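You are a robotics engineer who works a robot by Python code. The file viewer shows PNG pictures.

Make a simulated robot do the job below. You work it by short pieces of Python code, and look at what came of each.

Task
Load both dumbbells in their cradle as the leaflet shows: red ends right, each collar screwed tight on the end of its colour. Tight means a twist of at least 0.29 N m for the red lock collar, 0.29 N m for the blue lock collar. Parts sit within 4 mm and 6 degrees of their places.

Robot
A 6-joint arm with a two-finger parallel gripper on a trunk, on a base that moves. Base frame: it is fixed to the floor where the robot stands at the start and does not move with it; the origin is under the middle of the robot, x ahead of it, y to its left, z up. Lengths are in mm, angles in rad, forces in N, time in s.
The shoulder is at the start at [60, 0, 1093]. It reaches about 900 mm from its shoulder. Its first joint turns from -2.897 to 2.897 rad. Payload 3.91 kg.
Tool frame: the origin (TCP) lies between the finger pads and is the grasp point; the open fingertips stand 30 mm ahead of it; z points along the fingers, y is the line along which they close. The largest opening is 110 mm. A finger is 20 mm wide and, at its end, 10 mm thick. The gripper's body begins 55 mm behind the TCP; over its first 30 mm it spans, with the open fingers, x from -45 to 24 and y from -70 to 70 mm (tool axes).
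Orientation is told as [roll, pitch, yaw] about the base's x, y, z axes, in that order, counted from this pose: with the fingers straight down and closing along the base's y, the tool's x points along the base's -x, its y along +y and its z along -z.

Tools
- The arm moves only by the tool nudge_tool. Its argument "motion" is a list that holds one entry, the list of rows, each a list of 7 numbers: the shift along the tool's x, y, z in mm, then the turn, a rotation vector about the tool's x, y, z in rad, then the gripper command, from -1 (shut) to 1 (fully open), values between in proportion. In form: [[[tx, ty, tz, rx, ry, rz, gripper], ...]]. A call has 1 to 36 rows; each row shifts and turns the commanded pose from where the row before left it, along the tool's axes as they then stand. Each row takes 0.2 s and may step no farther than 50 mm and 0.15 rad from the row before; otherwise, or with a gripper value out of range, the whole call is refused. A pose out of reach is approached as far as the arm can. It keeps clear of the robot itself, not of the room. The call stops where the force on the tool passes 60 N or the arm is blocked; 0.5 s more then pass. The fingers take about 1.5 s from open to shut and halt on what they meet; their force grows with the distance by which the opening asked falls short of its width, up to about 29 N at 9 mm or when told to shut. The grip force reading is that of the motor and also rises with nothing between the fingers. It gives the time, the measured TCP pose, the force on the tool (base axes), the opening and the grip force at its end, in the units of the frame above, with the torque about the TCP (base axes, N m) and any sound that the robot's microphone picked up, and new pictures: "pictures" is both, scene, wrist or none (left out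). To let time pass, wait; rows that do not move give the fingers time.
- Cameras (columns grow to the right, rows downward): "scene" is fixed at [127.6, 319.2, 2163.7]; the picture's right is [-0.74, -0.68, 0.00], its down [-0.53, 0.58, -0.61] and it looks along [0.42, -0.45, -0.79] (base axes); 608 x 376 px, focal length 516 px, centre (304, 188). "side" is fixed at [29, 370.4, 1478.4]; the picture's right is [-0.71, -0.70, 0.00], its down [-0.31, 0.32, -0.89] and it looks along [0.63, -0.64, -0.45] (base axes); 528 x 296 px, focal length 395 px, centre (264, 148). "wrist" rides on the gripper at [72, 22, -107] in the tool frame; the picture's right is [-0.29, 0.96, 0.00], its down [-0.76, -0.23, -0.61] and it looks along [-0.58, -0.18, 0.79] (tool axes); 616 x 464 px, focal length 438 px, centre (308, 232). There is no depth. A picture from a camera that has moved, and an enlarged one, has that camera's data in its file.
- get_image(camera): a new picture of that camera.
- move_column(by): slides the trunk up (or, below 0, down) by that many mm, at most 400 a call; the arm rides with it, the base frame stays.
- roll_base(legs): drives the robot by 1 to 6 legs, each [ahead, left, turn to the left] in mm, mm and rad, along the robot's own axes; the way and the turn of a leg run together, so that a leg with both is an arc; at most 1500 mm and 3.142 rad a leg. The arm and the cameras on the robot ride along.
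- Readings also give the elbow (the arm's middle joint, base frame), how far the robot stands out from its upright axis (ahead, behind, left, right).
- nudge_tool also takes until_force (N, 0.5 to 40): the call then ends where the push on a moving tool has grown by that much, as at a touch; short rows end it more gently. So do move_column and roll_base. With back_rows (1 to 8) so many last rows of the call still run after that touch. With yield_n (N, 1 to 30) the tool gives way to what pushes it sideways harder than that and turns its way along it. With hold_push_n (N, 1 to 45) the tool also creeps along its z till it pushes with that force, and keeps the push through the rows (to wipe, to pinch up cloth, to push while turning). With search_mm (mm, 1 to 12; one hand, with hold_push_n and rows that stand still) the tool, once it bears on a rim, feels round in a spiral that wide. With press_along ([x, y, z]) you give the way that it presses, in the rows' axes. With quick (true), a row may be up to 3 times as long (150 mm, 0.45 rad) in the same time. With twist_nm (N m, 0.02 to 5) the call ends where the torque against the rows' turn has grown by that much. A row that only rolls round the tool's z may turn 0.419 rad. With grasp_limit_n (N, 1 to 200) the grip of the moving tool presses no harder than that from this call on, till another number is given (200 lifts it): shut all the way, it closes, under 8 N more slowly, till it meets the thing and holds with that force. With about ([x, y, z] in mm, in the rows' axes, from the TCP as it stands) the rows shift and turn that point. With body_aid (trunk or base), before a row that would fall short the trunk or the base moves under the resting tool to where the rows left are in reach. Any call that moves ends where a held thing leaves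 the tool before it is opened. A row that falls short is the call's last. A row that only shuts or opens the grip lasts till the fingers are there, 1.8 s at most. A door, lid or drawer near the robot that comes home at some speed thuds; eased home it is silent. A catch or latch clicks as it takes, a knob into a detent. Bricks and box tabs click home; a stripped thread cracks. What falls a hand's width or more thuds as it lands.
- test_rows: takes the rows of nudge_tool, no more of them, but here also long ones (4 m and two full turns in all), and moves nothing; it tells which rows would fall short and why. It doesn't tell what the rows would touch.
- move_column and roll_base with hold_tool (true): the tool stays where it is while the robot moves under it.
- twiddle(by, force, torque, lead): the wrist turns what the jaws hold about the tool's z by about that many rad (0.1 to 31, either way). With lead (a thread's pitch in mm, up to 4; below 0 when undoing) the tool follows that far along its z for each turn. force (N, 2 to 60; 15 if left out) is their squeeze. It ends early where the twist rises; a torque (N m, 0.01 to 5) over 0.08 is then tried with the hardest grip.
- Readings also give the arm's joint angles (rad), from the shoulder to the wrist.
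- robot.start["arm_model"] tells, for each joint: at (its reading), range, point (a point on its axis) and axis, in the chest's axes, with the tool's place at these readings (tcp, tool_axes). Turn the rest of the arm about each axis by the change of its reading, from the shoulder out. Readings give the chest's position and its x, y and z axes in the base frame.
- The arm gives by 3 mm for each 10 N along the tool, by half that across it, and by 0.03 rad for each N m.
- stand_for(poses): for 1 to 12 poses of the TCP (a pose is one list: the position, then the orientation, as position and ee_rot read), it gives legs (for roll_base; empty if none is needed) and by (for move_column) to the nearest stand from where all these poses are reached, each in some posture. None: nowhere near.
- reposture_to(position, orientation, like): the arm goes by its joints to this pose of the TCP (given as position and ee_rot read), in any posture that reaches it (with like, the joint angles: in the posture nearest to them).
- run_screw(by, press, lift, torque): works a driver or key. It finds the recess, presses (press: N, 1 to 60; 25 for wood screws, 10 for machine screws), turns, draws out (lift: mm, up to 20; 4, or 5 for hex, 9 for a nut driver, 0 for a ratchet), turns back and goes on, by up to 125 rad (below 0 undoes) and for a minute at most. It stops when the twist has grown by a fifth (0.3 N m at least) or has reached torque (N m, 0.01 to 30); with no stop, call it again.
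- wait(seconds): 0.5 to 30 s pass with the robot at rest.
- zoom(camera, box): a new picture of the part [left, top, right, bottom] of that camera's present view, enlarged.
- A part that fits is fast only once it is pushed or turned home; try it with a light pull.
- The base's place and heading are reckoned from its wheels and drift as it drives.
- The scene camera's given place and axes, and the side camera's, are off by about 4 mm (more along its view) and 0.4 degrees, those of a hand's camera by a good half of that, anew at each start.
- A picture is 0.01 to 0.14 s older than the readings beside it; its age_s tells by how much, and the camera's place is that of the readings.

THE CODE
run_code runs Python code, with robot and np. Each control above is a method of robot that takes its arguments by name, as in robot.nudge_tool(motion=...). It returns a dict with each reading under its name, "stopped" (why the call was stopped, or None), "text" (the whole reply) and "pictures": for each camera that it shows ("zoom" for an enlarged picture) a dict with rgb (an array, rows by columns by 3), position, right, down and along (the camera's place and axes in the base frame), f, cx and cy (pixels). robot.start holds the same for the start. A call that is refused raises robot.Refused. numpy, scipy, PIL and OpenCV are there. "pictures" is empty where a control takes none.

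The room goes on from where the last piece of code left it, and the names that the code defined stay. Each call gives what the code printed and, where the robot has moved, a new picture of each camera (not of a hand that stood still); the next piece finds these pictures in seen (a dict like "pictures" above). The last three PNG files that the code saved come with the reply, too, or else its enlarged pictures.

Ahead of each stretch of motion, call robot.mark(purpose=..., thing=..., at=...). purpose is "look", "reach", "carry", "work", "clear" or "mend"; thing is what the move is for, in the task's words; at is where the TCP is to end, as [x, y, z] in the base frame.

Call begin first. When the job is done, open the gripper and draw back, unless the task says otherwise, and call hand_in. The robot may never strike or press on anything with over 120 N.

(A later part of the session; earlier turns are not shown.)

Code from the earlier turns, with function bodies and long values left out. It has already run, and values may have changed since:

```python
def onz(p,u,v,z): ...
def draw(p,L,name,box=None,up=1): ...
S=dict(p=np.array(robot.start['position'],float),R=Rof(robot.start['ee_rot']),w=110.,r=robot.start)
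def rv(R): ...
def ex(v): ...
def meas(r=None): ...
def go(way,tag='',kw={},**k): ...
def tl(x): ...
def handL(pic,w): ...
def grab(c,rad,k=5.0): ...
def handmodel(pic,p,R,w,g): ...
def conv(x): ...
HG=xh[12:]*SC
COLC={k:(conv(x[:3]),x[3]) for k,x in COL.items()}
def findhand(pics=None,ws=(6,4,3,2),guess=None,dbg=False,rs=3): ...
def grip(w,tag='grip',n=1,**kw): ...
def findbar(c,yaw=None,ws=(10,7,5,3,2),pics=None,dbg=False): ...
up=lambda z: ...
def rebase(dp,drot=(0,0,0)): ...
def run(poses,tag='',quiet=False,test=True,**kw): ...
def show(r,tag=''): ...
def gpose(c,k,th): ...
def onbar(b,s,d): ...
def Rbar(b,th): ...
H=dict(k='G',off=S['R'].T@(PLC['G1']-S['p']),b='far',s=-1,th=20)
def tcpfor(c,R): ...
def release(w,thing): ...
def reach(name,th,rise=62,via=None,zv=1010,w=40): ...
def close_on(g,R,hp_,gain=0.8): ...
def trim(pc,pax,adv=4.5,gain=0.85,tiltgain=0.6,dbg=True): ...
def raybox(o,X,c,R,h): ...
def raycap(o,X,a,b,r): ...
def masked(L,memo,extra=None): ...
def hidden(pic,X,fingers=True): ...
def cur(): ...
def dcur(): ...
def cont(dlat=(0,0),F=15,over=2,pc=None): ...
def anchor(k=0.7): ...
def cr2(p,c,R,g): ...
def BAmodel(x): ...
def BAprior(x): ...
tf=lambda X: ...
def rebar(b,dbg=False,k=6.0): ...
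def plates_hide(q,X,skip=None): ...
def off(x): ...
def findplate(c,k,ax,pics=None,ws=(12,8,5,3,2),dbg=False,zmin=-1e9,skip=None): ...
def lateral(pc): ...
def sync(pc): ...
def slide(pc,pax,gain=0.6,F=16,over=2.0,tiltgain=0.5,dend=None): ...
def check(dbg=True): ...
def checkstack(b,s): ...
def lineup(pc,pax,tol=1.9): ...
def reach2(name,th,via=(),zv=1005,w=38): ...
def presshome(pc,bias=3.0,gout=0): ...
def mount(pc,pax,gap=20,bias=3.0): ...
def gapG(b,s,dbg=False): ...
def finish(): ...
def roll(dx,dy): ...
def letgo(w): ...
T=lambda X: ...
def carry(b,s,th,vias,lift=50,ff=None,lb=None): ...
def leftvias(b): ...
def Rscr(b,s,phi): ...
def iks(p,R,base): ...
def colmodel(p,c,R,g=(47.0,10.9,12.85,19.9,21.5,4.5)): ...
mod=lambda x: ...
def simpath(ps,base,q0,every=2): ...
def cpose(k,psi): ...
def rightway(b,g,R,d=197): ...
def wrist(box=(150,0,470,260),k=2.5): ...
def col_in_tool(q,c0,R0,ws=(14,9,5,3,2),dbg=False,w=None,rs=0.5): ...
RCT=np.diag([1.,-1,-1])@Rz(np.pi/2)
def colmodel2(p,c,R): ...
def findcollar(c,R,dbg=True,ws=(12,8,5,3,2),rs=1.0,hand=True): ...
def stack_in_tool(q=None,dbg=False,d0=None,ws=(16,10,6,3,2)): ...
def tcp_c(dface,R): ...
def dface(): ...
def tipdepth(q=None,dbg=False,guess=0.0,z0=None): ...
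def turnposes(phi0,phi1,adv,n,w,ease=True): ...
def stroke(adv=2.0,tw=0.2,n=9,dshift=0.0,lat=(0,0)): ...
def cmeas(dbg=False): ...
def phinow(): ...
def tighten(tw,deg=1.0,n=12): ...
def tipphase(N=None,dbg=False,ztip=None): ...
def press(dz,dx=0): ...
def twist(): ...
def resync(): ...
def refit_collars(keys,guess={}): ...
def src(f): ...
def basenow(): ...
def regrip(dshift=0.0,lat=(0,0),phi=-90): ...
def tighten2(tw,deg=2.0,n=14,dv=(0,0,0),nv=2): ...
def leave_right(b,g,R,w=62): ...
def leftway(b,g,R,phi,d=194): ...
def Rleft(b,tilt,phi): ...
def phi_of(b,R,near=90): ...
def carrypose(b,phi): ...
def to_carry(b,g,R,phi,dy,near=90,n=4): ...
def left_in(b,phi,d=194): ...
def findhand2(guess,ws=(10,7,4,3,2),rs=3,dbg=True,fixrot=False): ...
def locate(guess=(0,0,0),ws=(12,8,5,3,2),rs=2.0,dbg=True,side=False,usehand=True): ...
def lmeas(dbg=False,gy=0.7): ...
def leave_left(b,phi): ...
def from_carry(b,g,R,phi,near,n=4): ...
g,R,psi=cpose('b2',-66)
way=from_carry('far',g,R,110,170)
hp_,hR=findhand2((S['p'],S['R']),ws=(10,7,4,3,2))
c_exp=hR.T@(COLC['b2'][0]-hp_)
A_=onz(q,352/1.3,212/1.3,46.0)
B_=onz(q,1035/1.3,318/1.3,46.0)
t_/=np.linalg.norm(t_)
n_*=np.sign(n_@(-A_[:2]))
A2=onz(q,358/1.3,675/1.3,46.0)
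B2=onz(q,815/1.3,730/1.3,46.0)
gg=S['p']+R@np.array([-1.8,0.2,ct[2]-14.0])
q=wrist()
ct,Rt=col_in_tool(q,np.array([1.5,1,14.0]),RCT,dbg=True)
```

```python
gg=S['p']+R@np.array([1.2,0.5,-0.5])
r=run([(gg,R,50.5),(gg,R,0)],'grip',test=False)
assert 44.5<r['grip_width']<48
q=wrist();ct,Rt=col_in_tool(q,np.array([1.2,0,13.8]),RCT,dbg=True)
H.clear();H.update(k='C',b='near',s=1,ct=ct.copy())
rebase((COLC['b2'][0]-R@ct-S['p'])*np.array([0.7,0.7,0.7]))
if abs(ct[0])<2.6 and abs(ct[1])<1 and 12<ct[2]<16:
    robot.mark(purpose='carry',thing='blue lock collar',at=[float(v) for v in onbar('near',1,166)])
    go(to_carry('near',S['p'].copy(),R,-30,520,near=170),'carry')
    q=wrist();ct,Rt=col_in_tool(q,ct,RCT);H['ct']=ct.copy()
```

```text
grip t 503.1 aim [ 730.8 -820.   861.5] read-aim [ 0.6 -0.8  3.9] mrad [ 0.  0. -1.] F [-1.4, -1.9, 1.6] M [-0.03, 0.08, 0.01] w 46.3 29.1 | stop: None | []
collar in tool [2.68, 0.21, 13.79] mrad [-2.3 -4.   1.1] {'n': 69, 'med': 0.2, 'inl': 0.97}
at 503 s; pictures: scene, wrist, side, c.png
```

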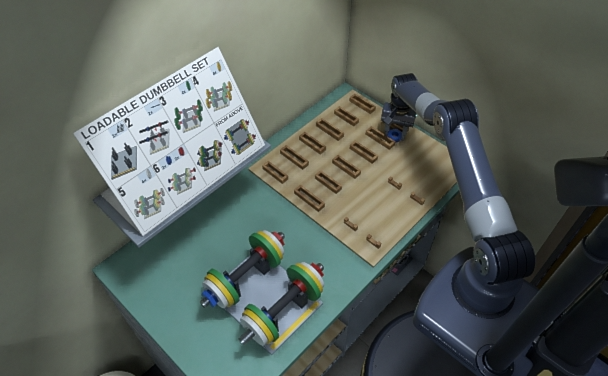

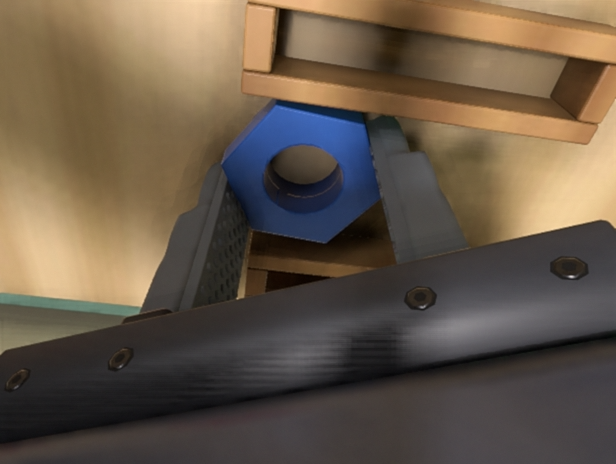

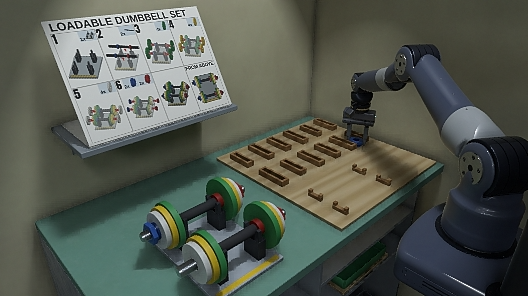

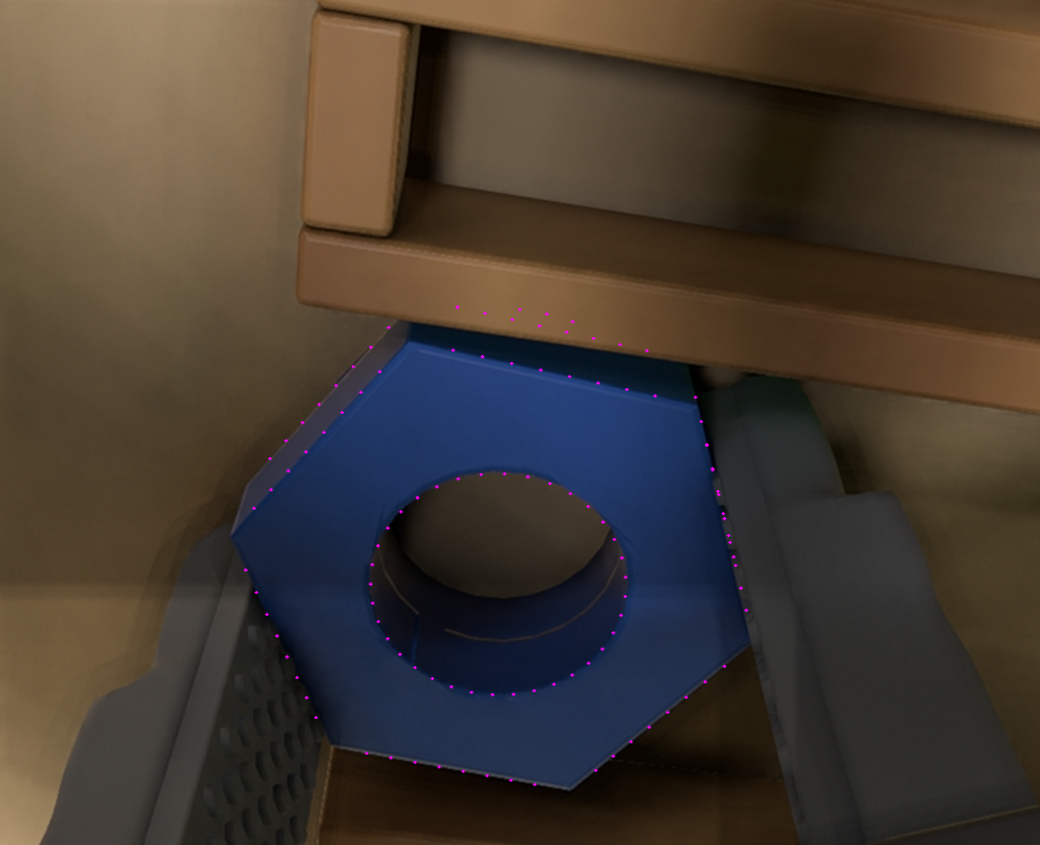

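```python
robot.mark(purpose='carry',thing='blue lock collar',at=[float(v) for v in onbar('near',1,166)])
r=go(to_carry('near',S['p'].copy(),R,-30,510,near=170),'carry')
q=wrist();ct,Rt=col_in_tool(q,ct,RCT);H['ct']=ct.copy()
hp_,hR=findhand2((S['p'],S['R']),ws=(8,6,4,3,2),rs=4)
```

```text
carry t 509.8 aim [ 570.4 -369.4 1045. ] read-aim [3.  0.5 4.4] mrad [ 1.  3. -8.] F [-0.2, 0.0, -0.3] M [0.06, -0.01, -0.01] w 46.3 29.0 | stop: None | []
collar in tool [2.79, 0.18, 13.43] mrad [-15.5  20.1  -3.1] {'n': 61, 'med': 0.2, 'inl': 0.9}
hand - aim [-1.13, 4.76, 2.47] mrad [-0.9 -5.5 -9. ] {'n': 101, 'med': 0.41, 'inl': 0.82}
at 510 s; pictures: scene, wrist, side, a.png, b.png
```

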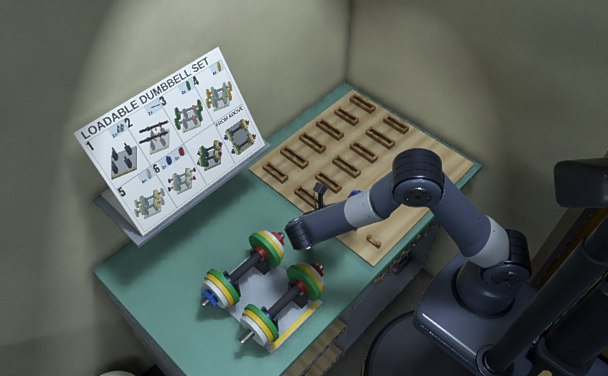

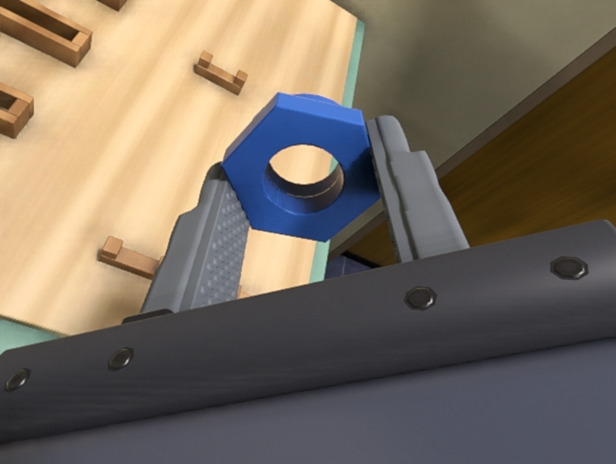

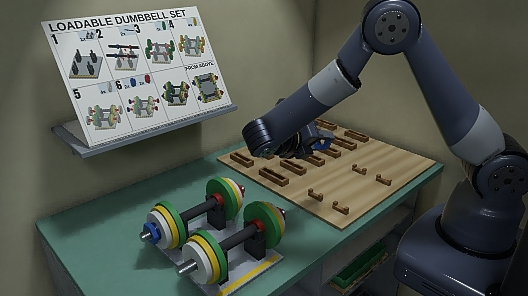

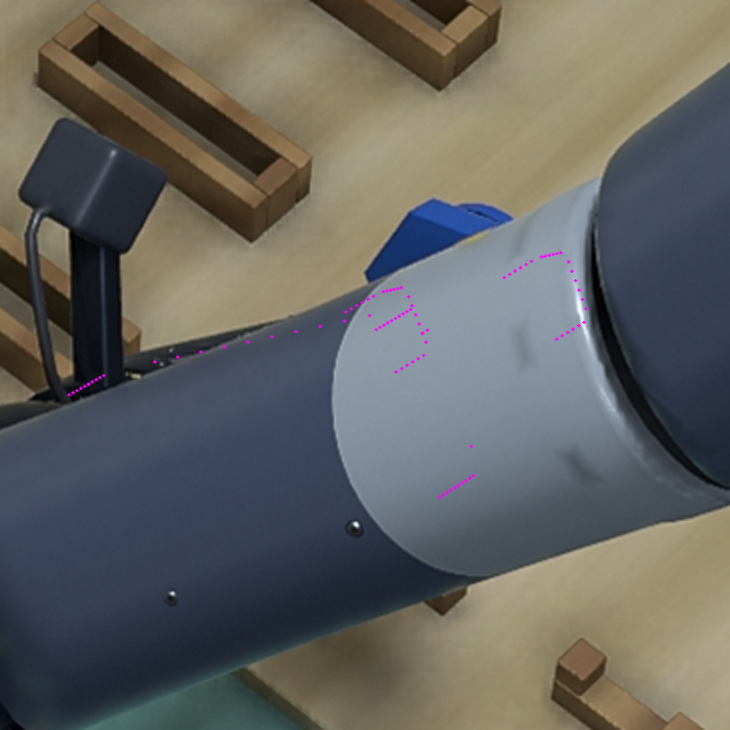

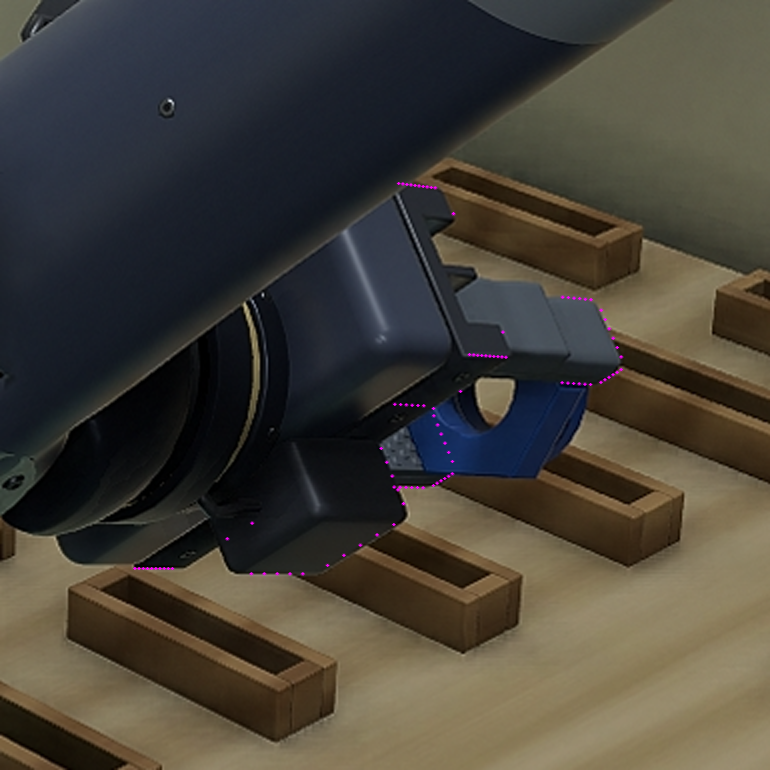

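```python
r=roll(-2,512)
p,R_=S['p'].copy(),S['R'].copy();w=S['r']['grip_width']
pics=grab(p-25*R_[:,2],95)
L=sum([handmodel(q,p,R_,w,HG) for q in pics],[])
draw(pics[0],L,'a.png',up=2);draw(pics[1],L,'b.png',up=2)
```

```text
roll t 513.0 aim [ 559.2  163.7 1050.4] read-aim [3.  0.5 4.4] mrad [  1.   2. -11.] F [-0.1, 0.2, -1.7] M [-0.01, 0.01, -0.01] w 46.3 29.0 | stop: None | []
[141.5, 66.6, 0.028] [489.0, 296.0, 333.0, 296.0] turned 0.0279
at 513 s; pictures: scene, wrist, side, a.png, b.png
```

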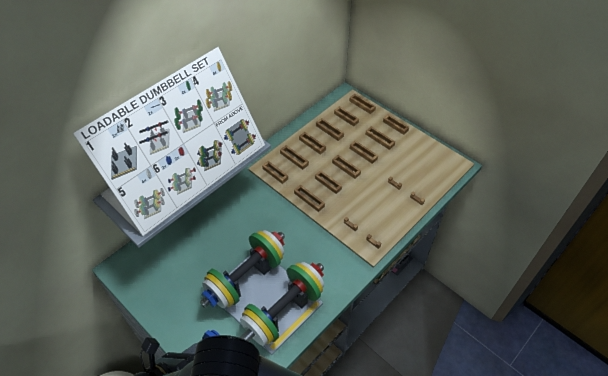

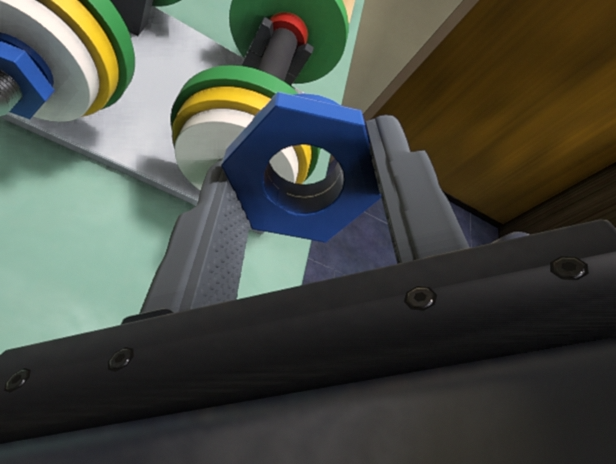

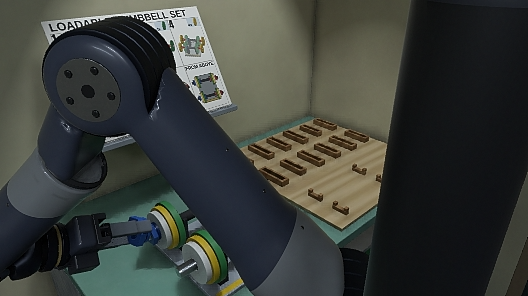

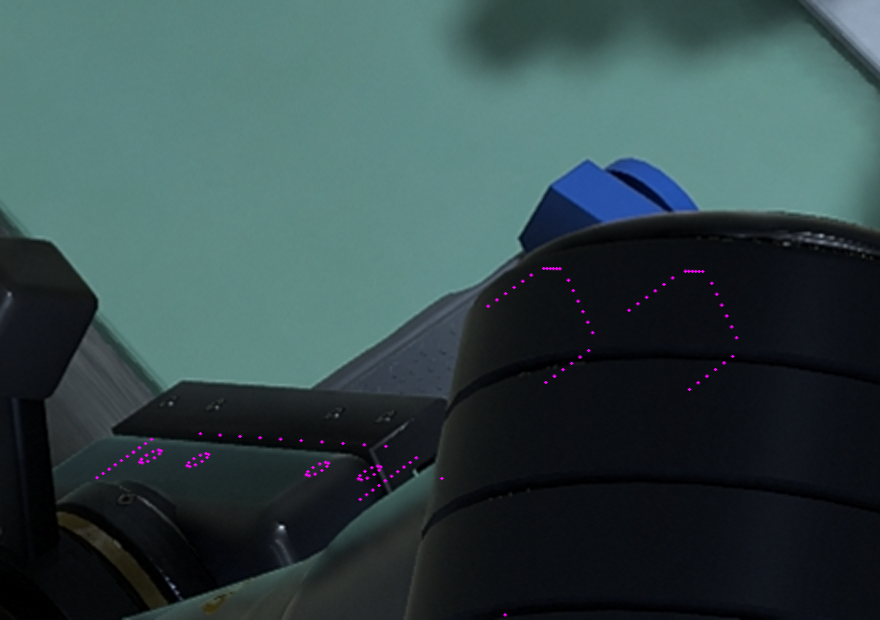

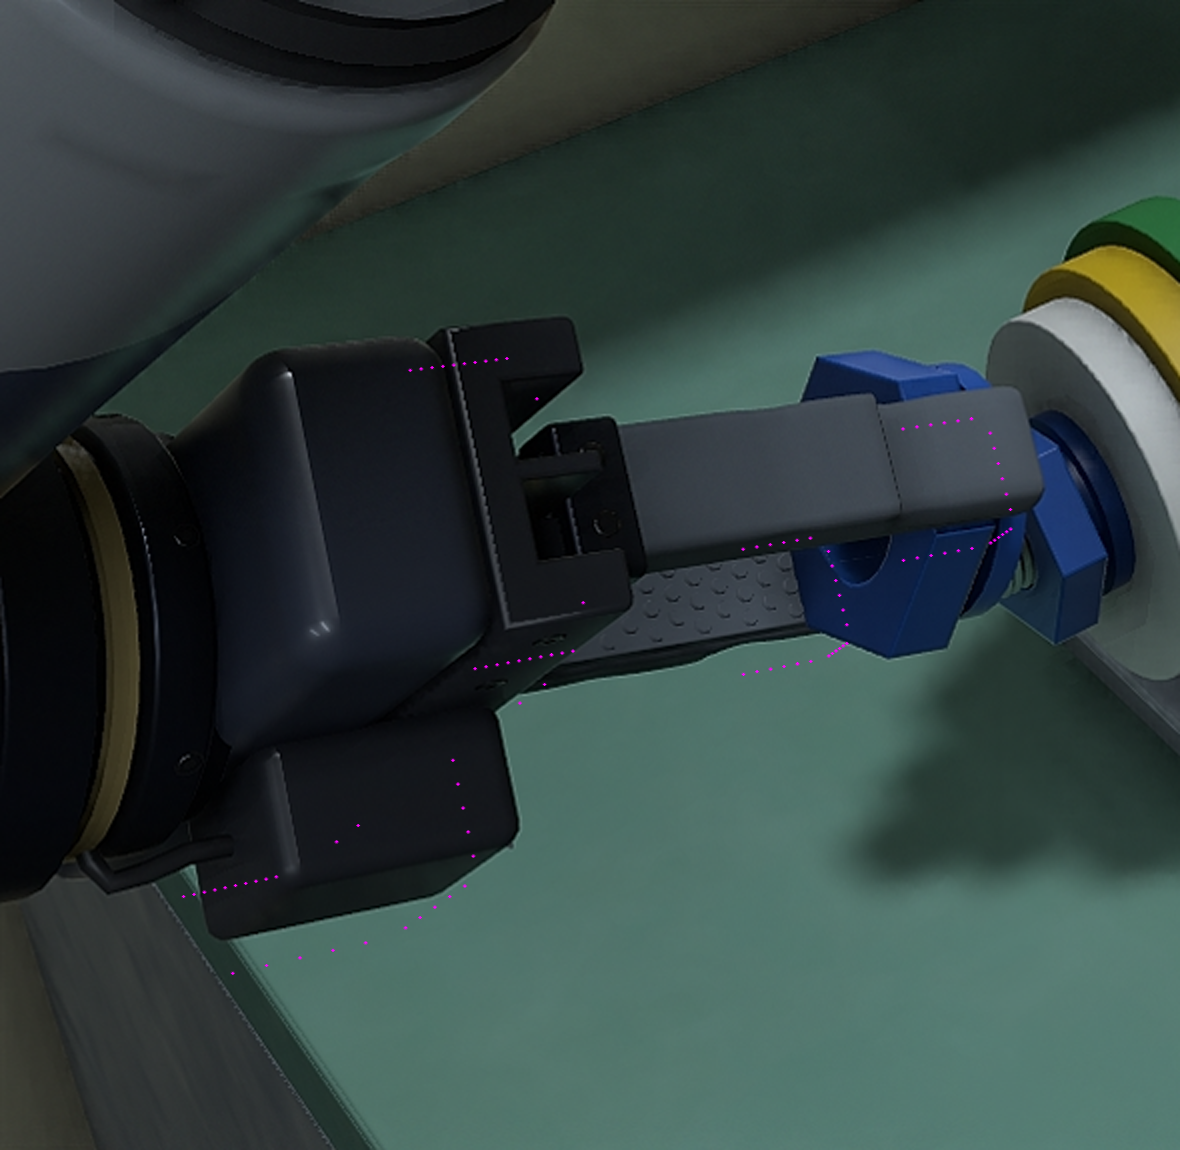

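```python
hp_,hR=findhand2((S['p']+[7,-11,0],S['R']),ws=(14,10,7,4,3,2),rs=2)
hp_,hR=findhand2((hp_,hR),ws=(5,3,2),rs=0.5)
hp_,hR=findhand2((hp_,hR),ws=(3,2),rs=0.5)
print(S['r']['chest axes'],S['r']['joint angles'])
```

```text
hand - aim [6.56, -9.75, -2.68] mrad [-0.4  7.3 -6.4] {'n': 94, 'med': 0.36, 'inl': 0.87}
hand - aim [6.31, -9.74, -2.55] mrad [-2.2  9.5 -7.9] {'n': 85, 'med': 0.29, 'inl': 0.8}
hand - aim [6.71, -9.78, -2.82] mrad [ 0.   7.1 -5.9] {'n': 90, 'med': 0.3, 'inl': 0.9}
[[0.9995, 0.0305, 0.0009], [-0.0305, 0.9995, 0.0004], [-0.0008, -0.0004, 1.0]] [-0.641, 0.796, 0.0, 1.515, -0.845, 1.773, -1.445]
at 513 s; pictures: a.png, b.png
```

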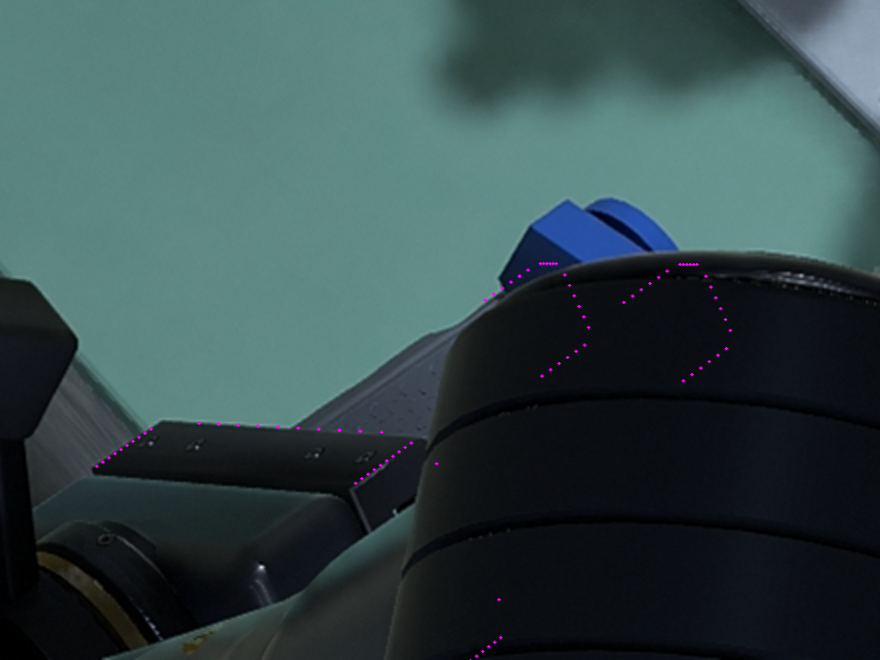

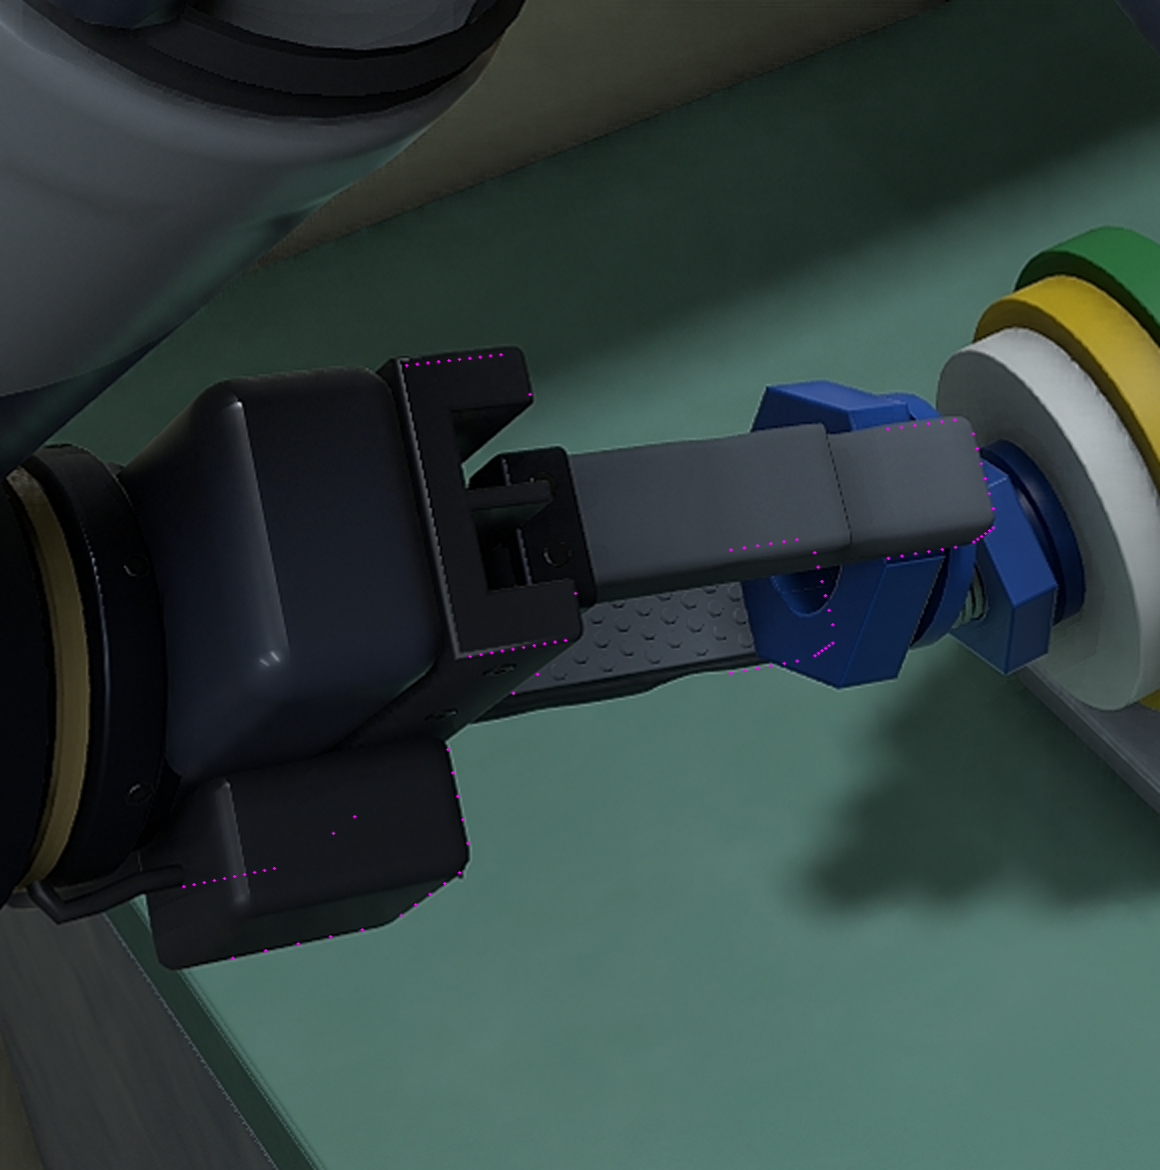

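```python
rebase([6.6,-9.8,-2.7],[0,0.005,-0.006])
Rs=Rscr('near',1,-90);e=tcp_c(160,Rs)-onbar('near',1,194)
way=left_in('near',-90,d=194)
for w_ in way: w_['p']=w_['p']+e
r=go(way,'down to the bar')
p_,R_,d=locate(ws=(14,9,6,4,2))
```

```text
down to the bar t 516.2 aim [566.9 108.2 900.1] read-aim [-0.9  9.9 13.1] mrad [ 8. -5. -5.] F [0.5, 0.5, -1.2] M [0.02, -0.04, 0.01] w 46.3 29.0 | stop: None | []
hand - book [-0.08, -2.63, 2.38] mrad [  8.3  -0.1 -14.1] | boss face d 157.34 lateral [-0.49, -0.0, 2.11] {'n': 98, 'med': 0.19, 'inl': 0.95}
at 516 s; pictures: scene, wrist, side, a.png, c.png
```

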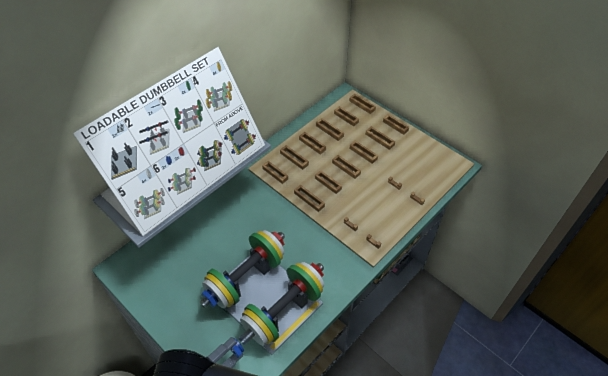

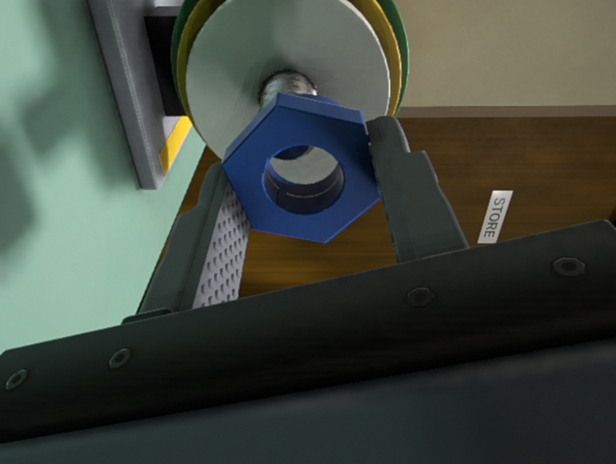

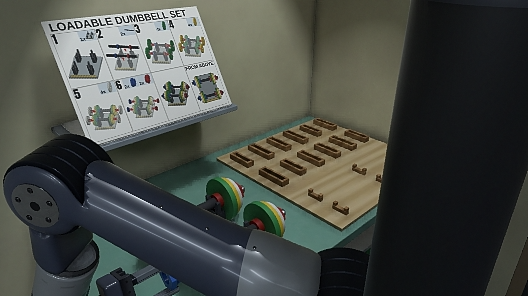

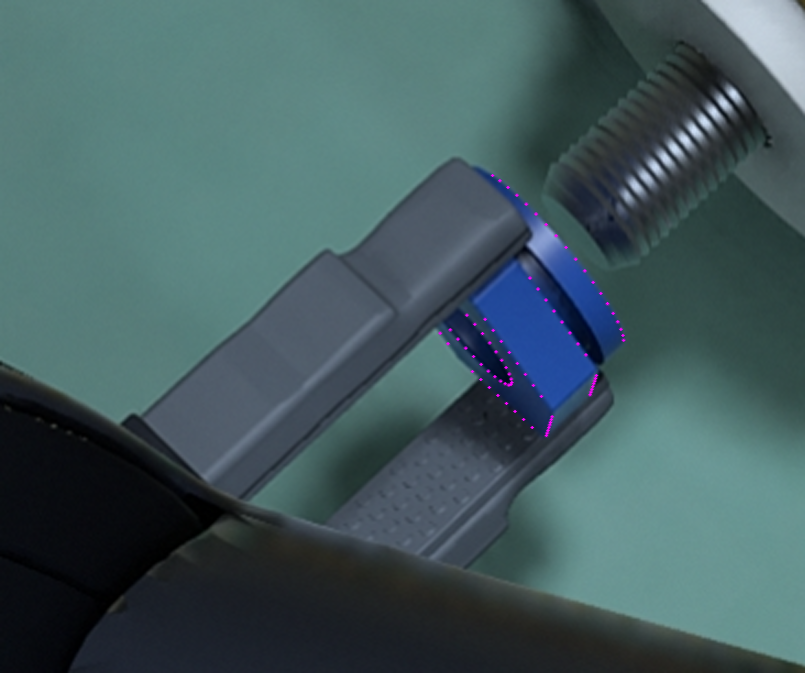

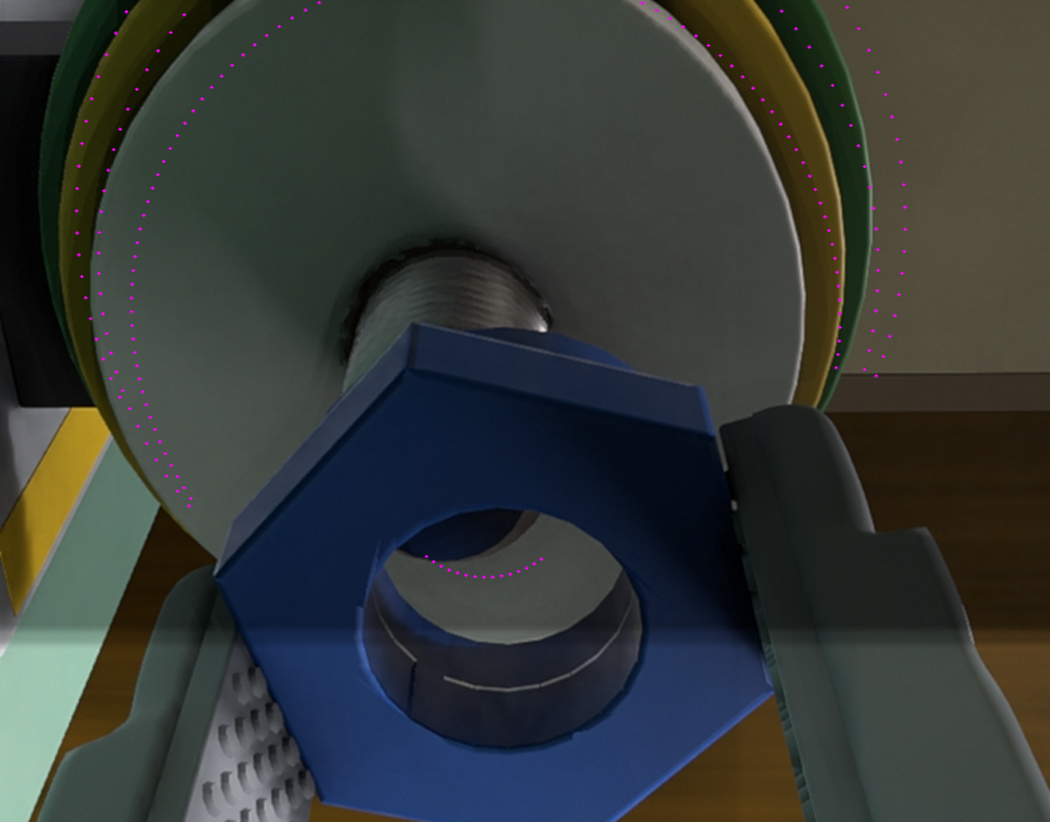

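```python
p_,R_,d=locate((-1.6,-1.8,6.6),ws=(10,6,4,2),dbg=False)
p_,R_,d=locate(p_-S['p'],ws=(6,4,2),side=True)
print(S['r']['chest axes'],S['r']['chest position'])
```

```text
hand - book [-1.59, -1.85, 7.06] mrad [  4.3  -0.2 -14.9] | boss face d 158.08 lateral [-2.04, -0.0, 6.92] {'n': 198, 'med': 0.2, 'inl': 0.99}
hand - book [-1.59, -1.8, 7.05] mrad [  4.1  -0.2 -14.4] | boss face d 158.13 lateral [-2.03, -0.0, 6.92] {'n': 252, 'med': 0.24, 'inl': 0.95}
[[0.9995, 0.0302, 0.0008], [-0.0302, 0.9995, 0.0004], [-0.0008, -0.0005, 1.0]] [138.3, 63.9, 1096.2]
at 516 s; pictures: a.png, c.png
```

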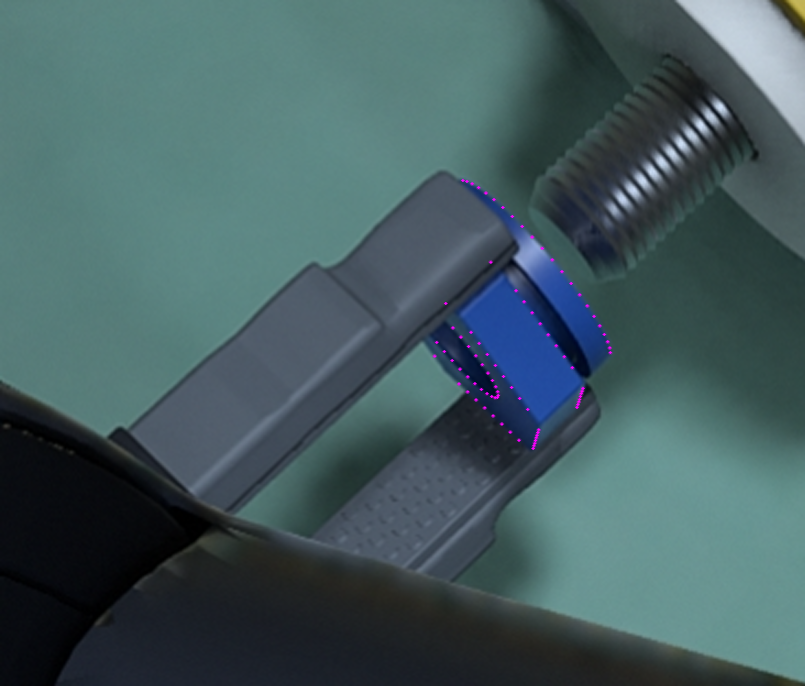

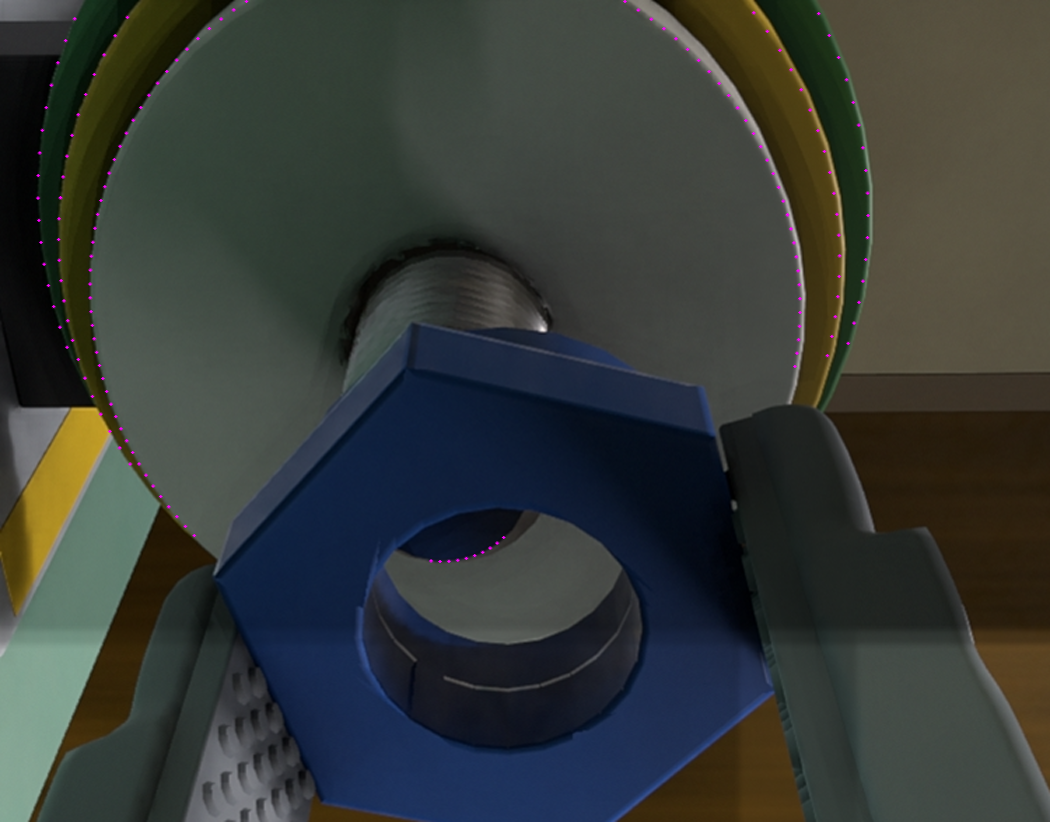

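```python
Kread=p_-meas()[0]
rebase((p_-S['p'])*np.array([0.8,0.9,0.72]),0.7*rv(R_@S['R'].T))
r=go([dict(p=tcp_c(156,Rs),R=Rs,v=5,b=2),dict(p=tcp_c(153.5,Rs),R=Rs,v=4)],'line up')
p_,R_,d=locate(meas()[0]+Kread-S['p'],ws=(8,5,3,2),side=True)
```

```text
line up t 517.8 aim [566.7 101.7 900.1] read-aim [-1.6 12.1  3.3] mrad [-2. -6.  3.] F [0.1, -0.3, -1.3] M [0.03, 0.02, -0.06] w 46.3 28.8 | stop: None | []
hand - book [-2.46, 1.9, -2.51] mrad [-6.1 -0.1 -6.4] | boss face d 155.32 lateral [-2.73, -0.0, -2.3] {'n': 196, 'med': 0.32, 'inl': 0.93}
at 518 s; pictures: scene, wrist, side, a.png, c.png
```

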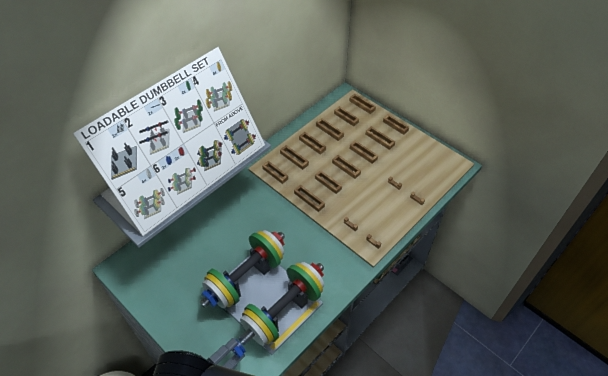

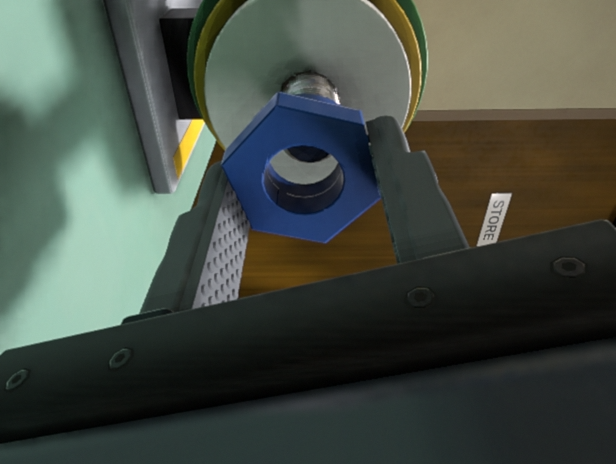

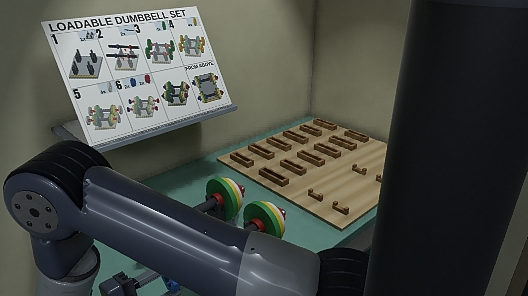

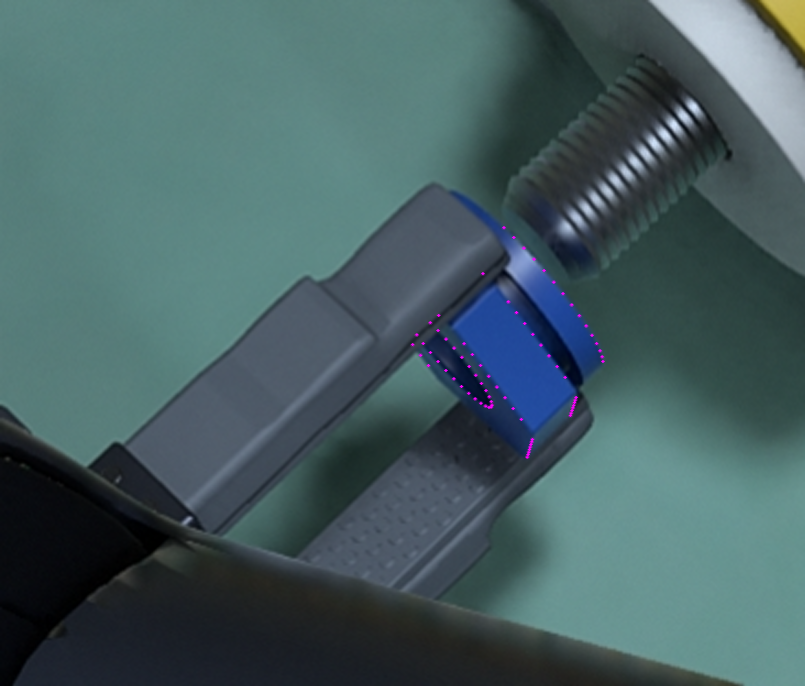

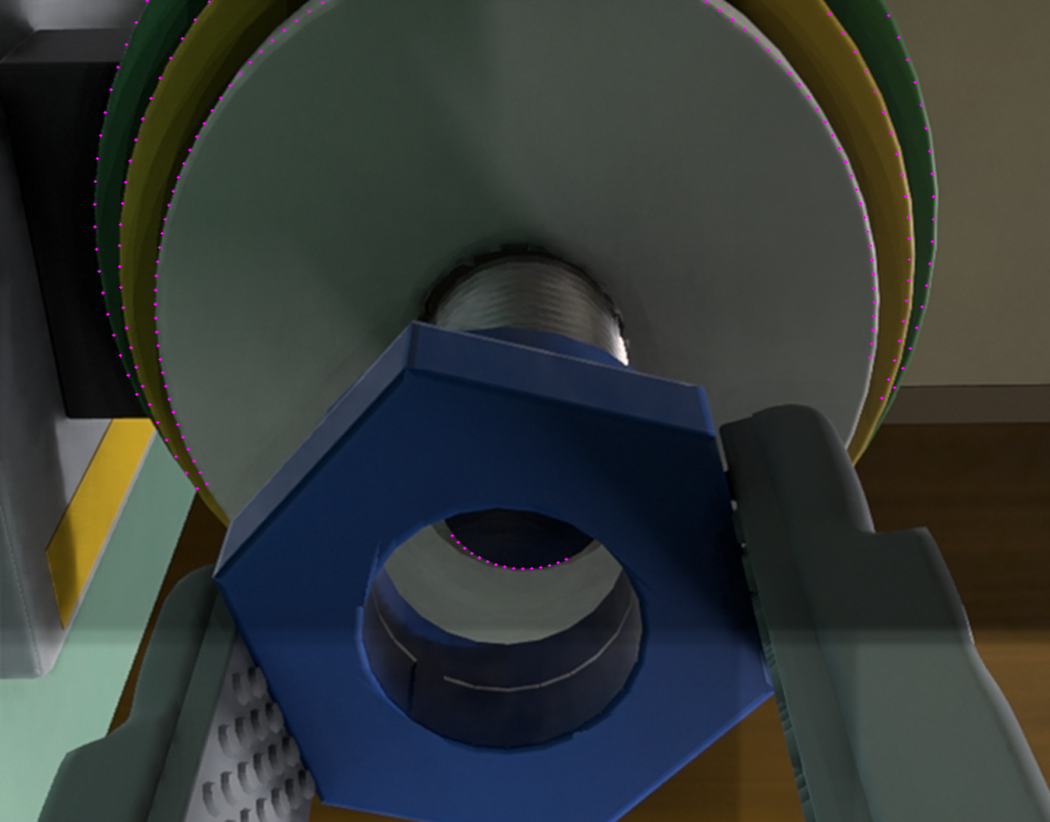

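```python
Kread=p_-meas()[0]
rebase((p_-S['p'])*np.array([0.75,0.5,0.65]),0.5*rv(R_@S['R'].T))
robot.mark(purpose='carry',thing='blue lock collar',at=[float(v) for v in tcp_c(131.7,Rs)])
r=go([dict(p=tcp_c(152.5,Rs),R=Rs,v=3,b=1),dict(p=tcp_c(141,Rs),R=Rs,v=4)],'slide',kw=dict(until_force=6))
p_,R_,d=locate(meas()[0]+Kread-S['p'],ws=(8,5,3,2),side=True)
```

```text
slide t 519.2 aim [566.6  96.8 900.1] read-aim [ 0.3 11.1  8. ] mrad [ 8. -4. 11.] F [0.6, 0.9, -3.4] M [0.06, 0.0, -0.04] w 46.3 28.5 | stop: stopped in row 4: the force on the tool changed by as much as was asked; the commanded pose now lies on the row's line, as far along as the tool got | []
hand - book [0.54, 0.05, 2.53] mrad [3.2 0.5 1.9] | boss face d 148.62 lateral [0.6, 0.0, 2.43] {'n': 266, 'med': 0.29, 'inl': 0.94}
at 519 s; pictures: scene, wrist, side, a.png, c.png
```

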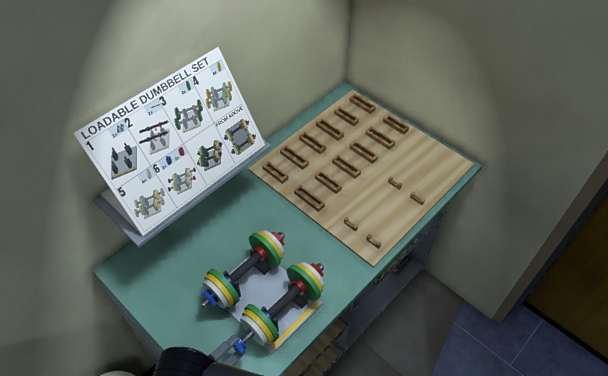

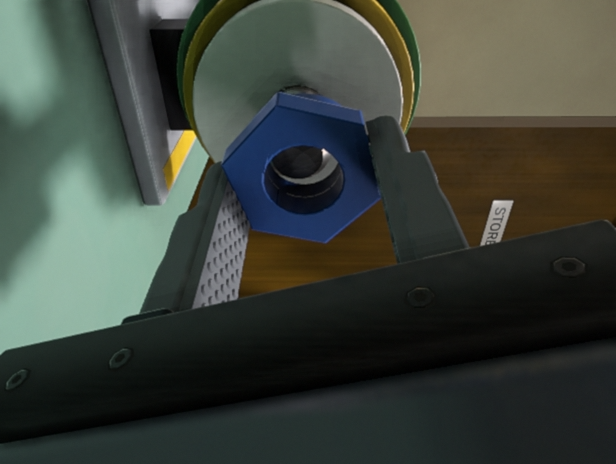

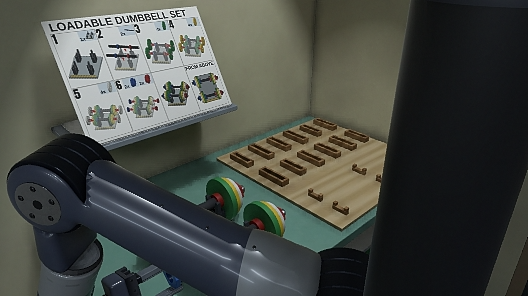

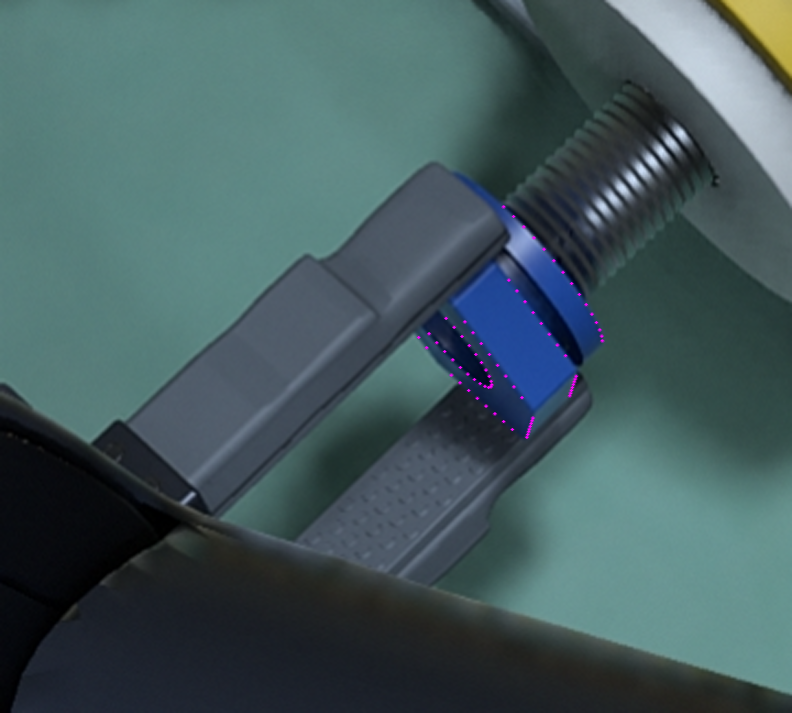

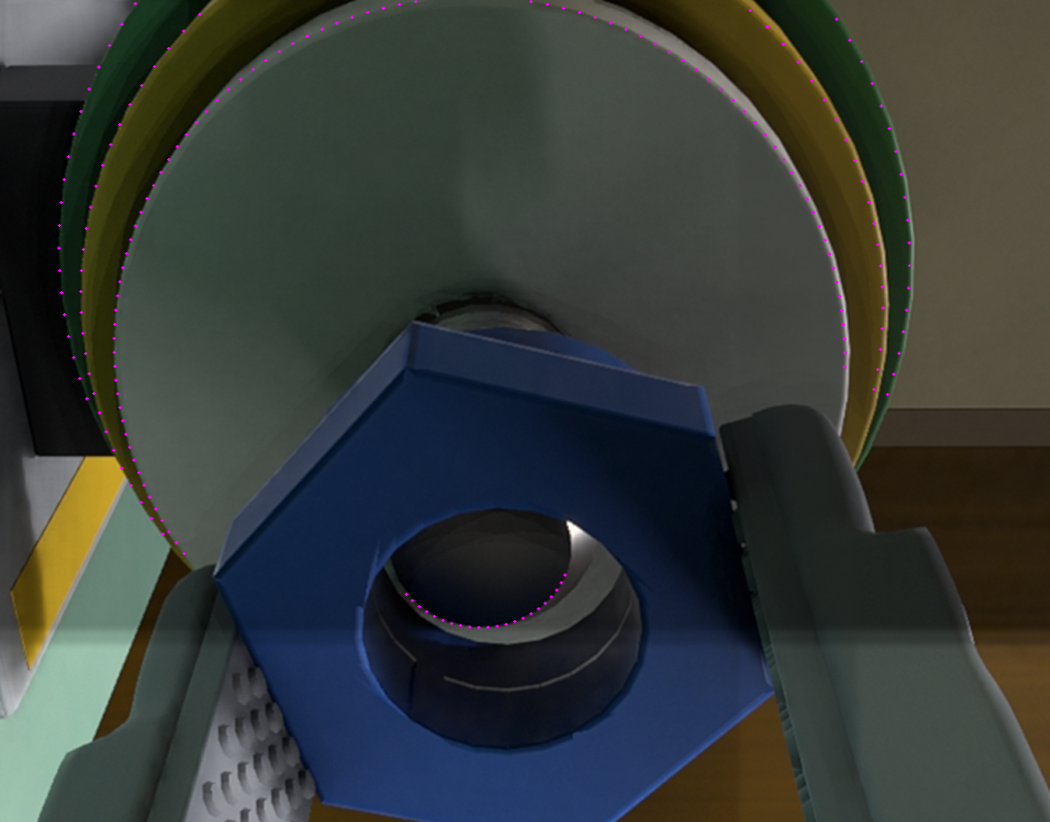

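```python
Kread=p_-meas()[0]
rebase([0.1,0,1.35])
r=go([dict(p=tcp_c(146.5,Rs),R=Rs,v=2,b=1),dict(p=tcp_c(130.3,Rs),R=Rs,v=4)],'slide',kw=dict(until_force=7))
p_,R_,d=locate(meas()[0]+Kread-S['p'],ws=(6,4,3,2),side=False)
```

```text
slide t 521.2 aim [566.2  79.9 900.1] read-aim [ 0.5 11.1  7.1] mrad [11. -1. 10.] F [-1.0, 0.6, -18.1] M [0.18, 0.04, -0.05] w 46.3 28.3 | stop: stopped in row 6: the force on the tool changed by as much as was asked; the commanded pose now lies on the row's line, as far along as the tool got | []
hand - book [0.14, 0.29, 1.0] mrad [-1.7 -0.7 13.6] | boss face d 131.99 lateral [0.58, 0.0, 1.06] {'n': 111, 'med': 0.35, 'inl': 0.91}
at 521 s; pictures: scene, wrist, side, a.png, c.png
```

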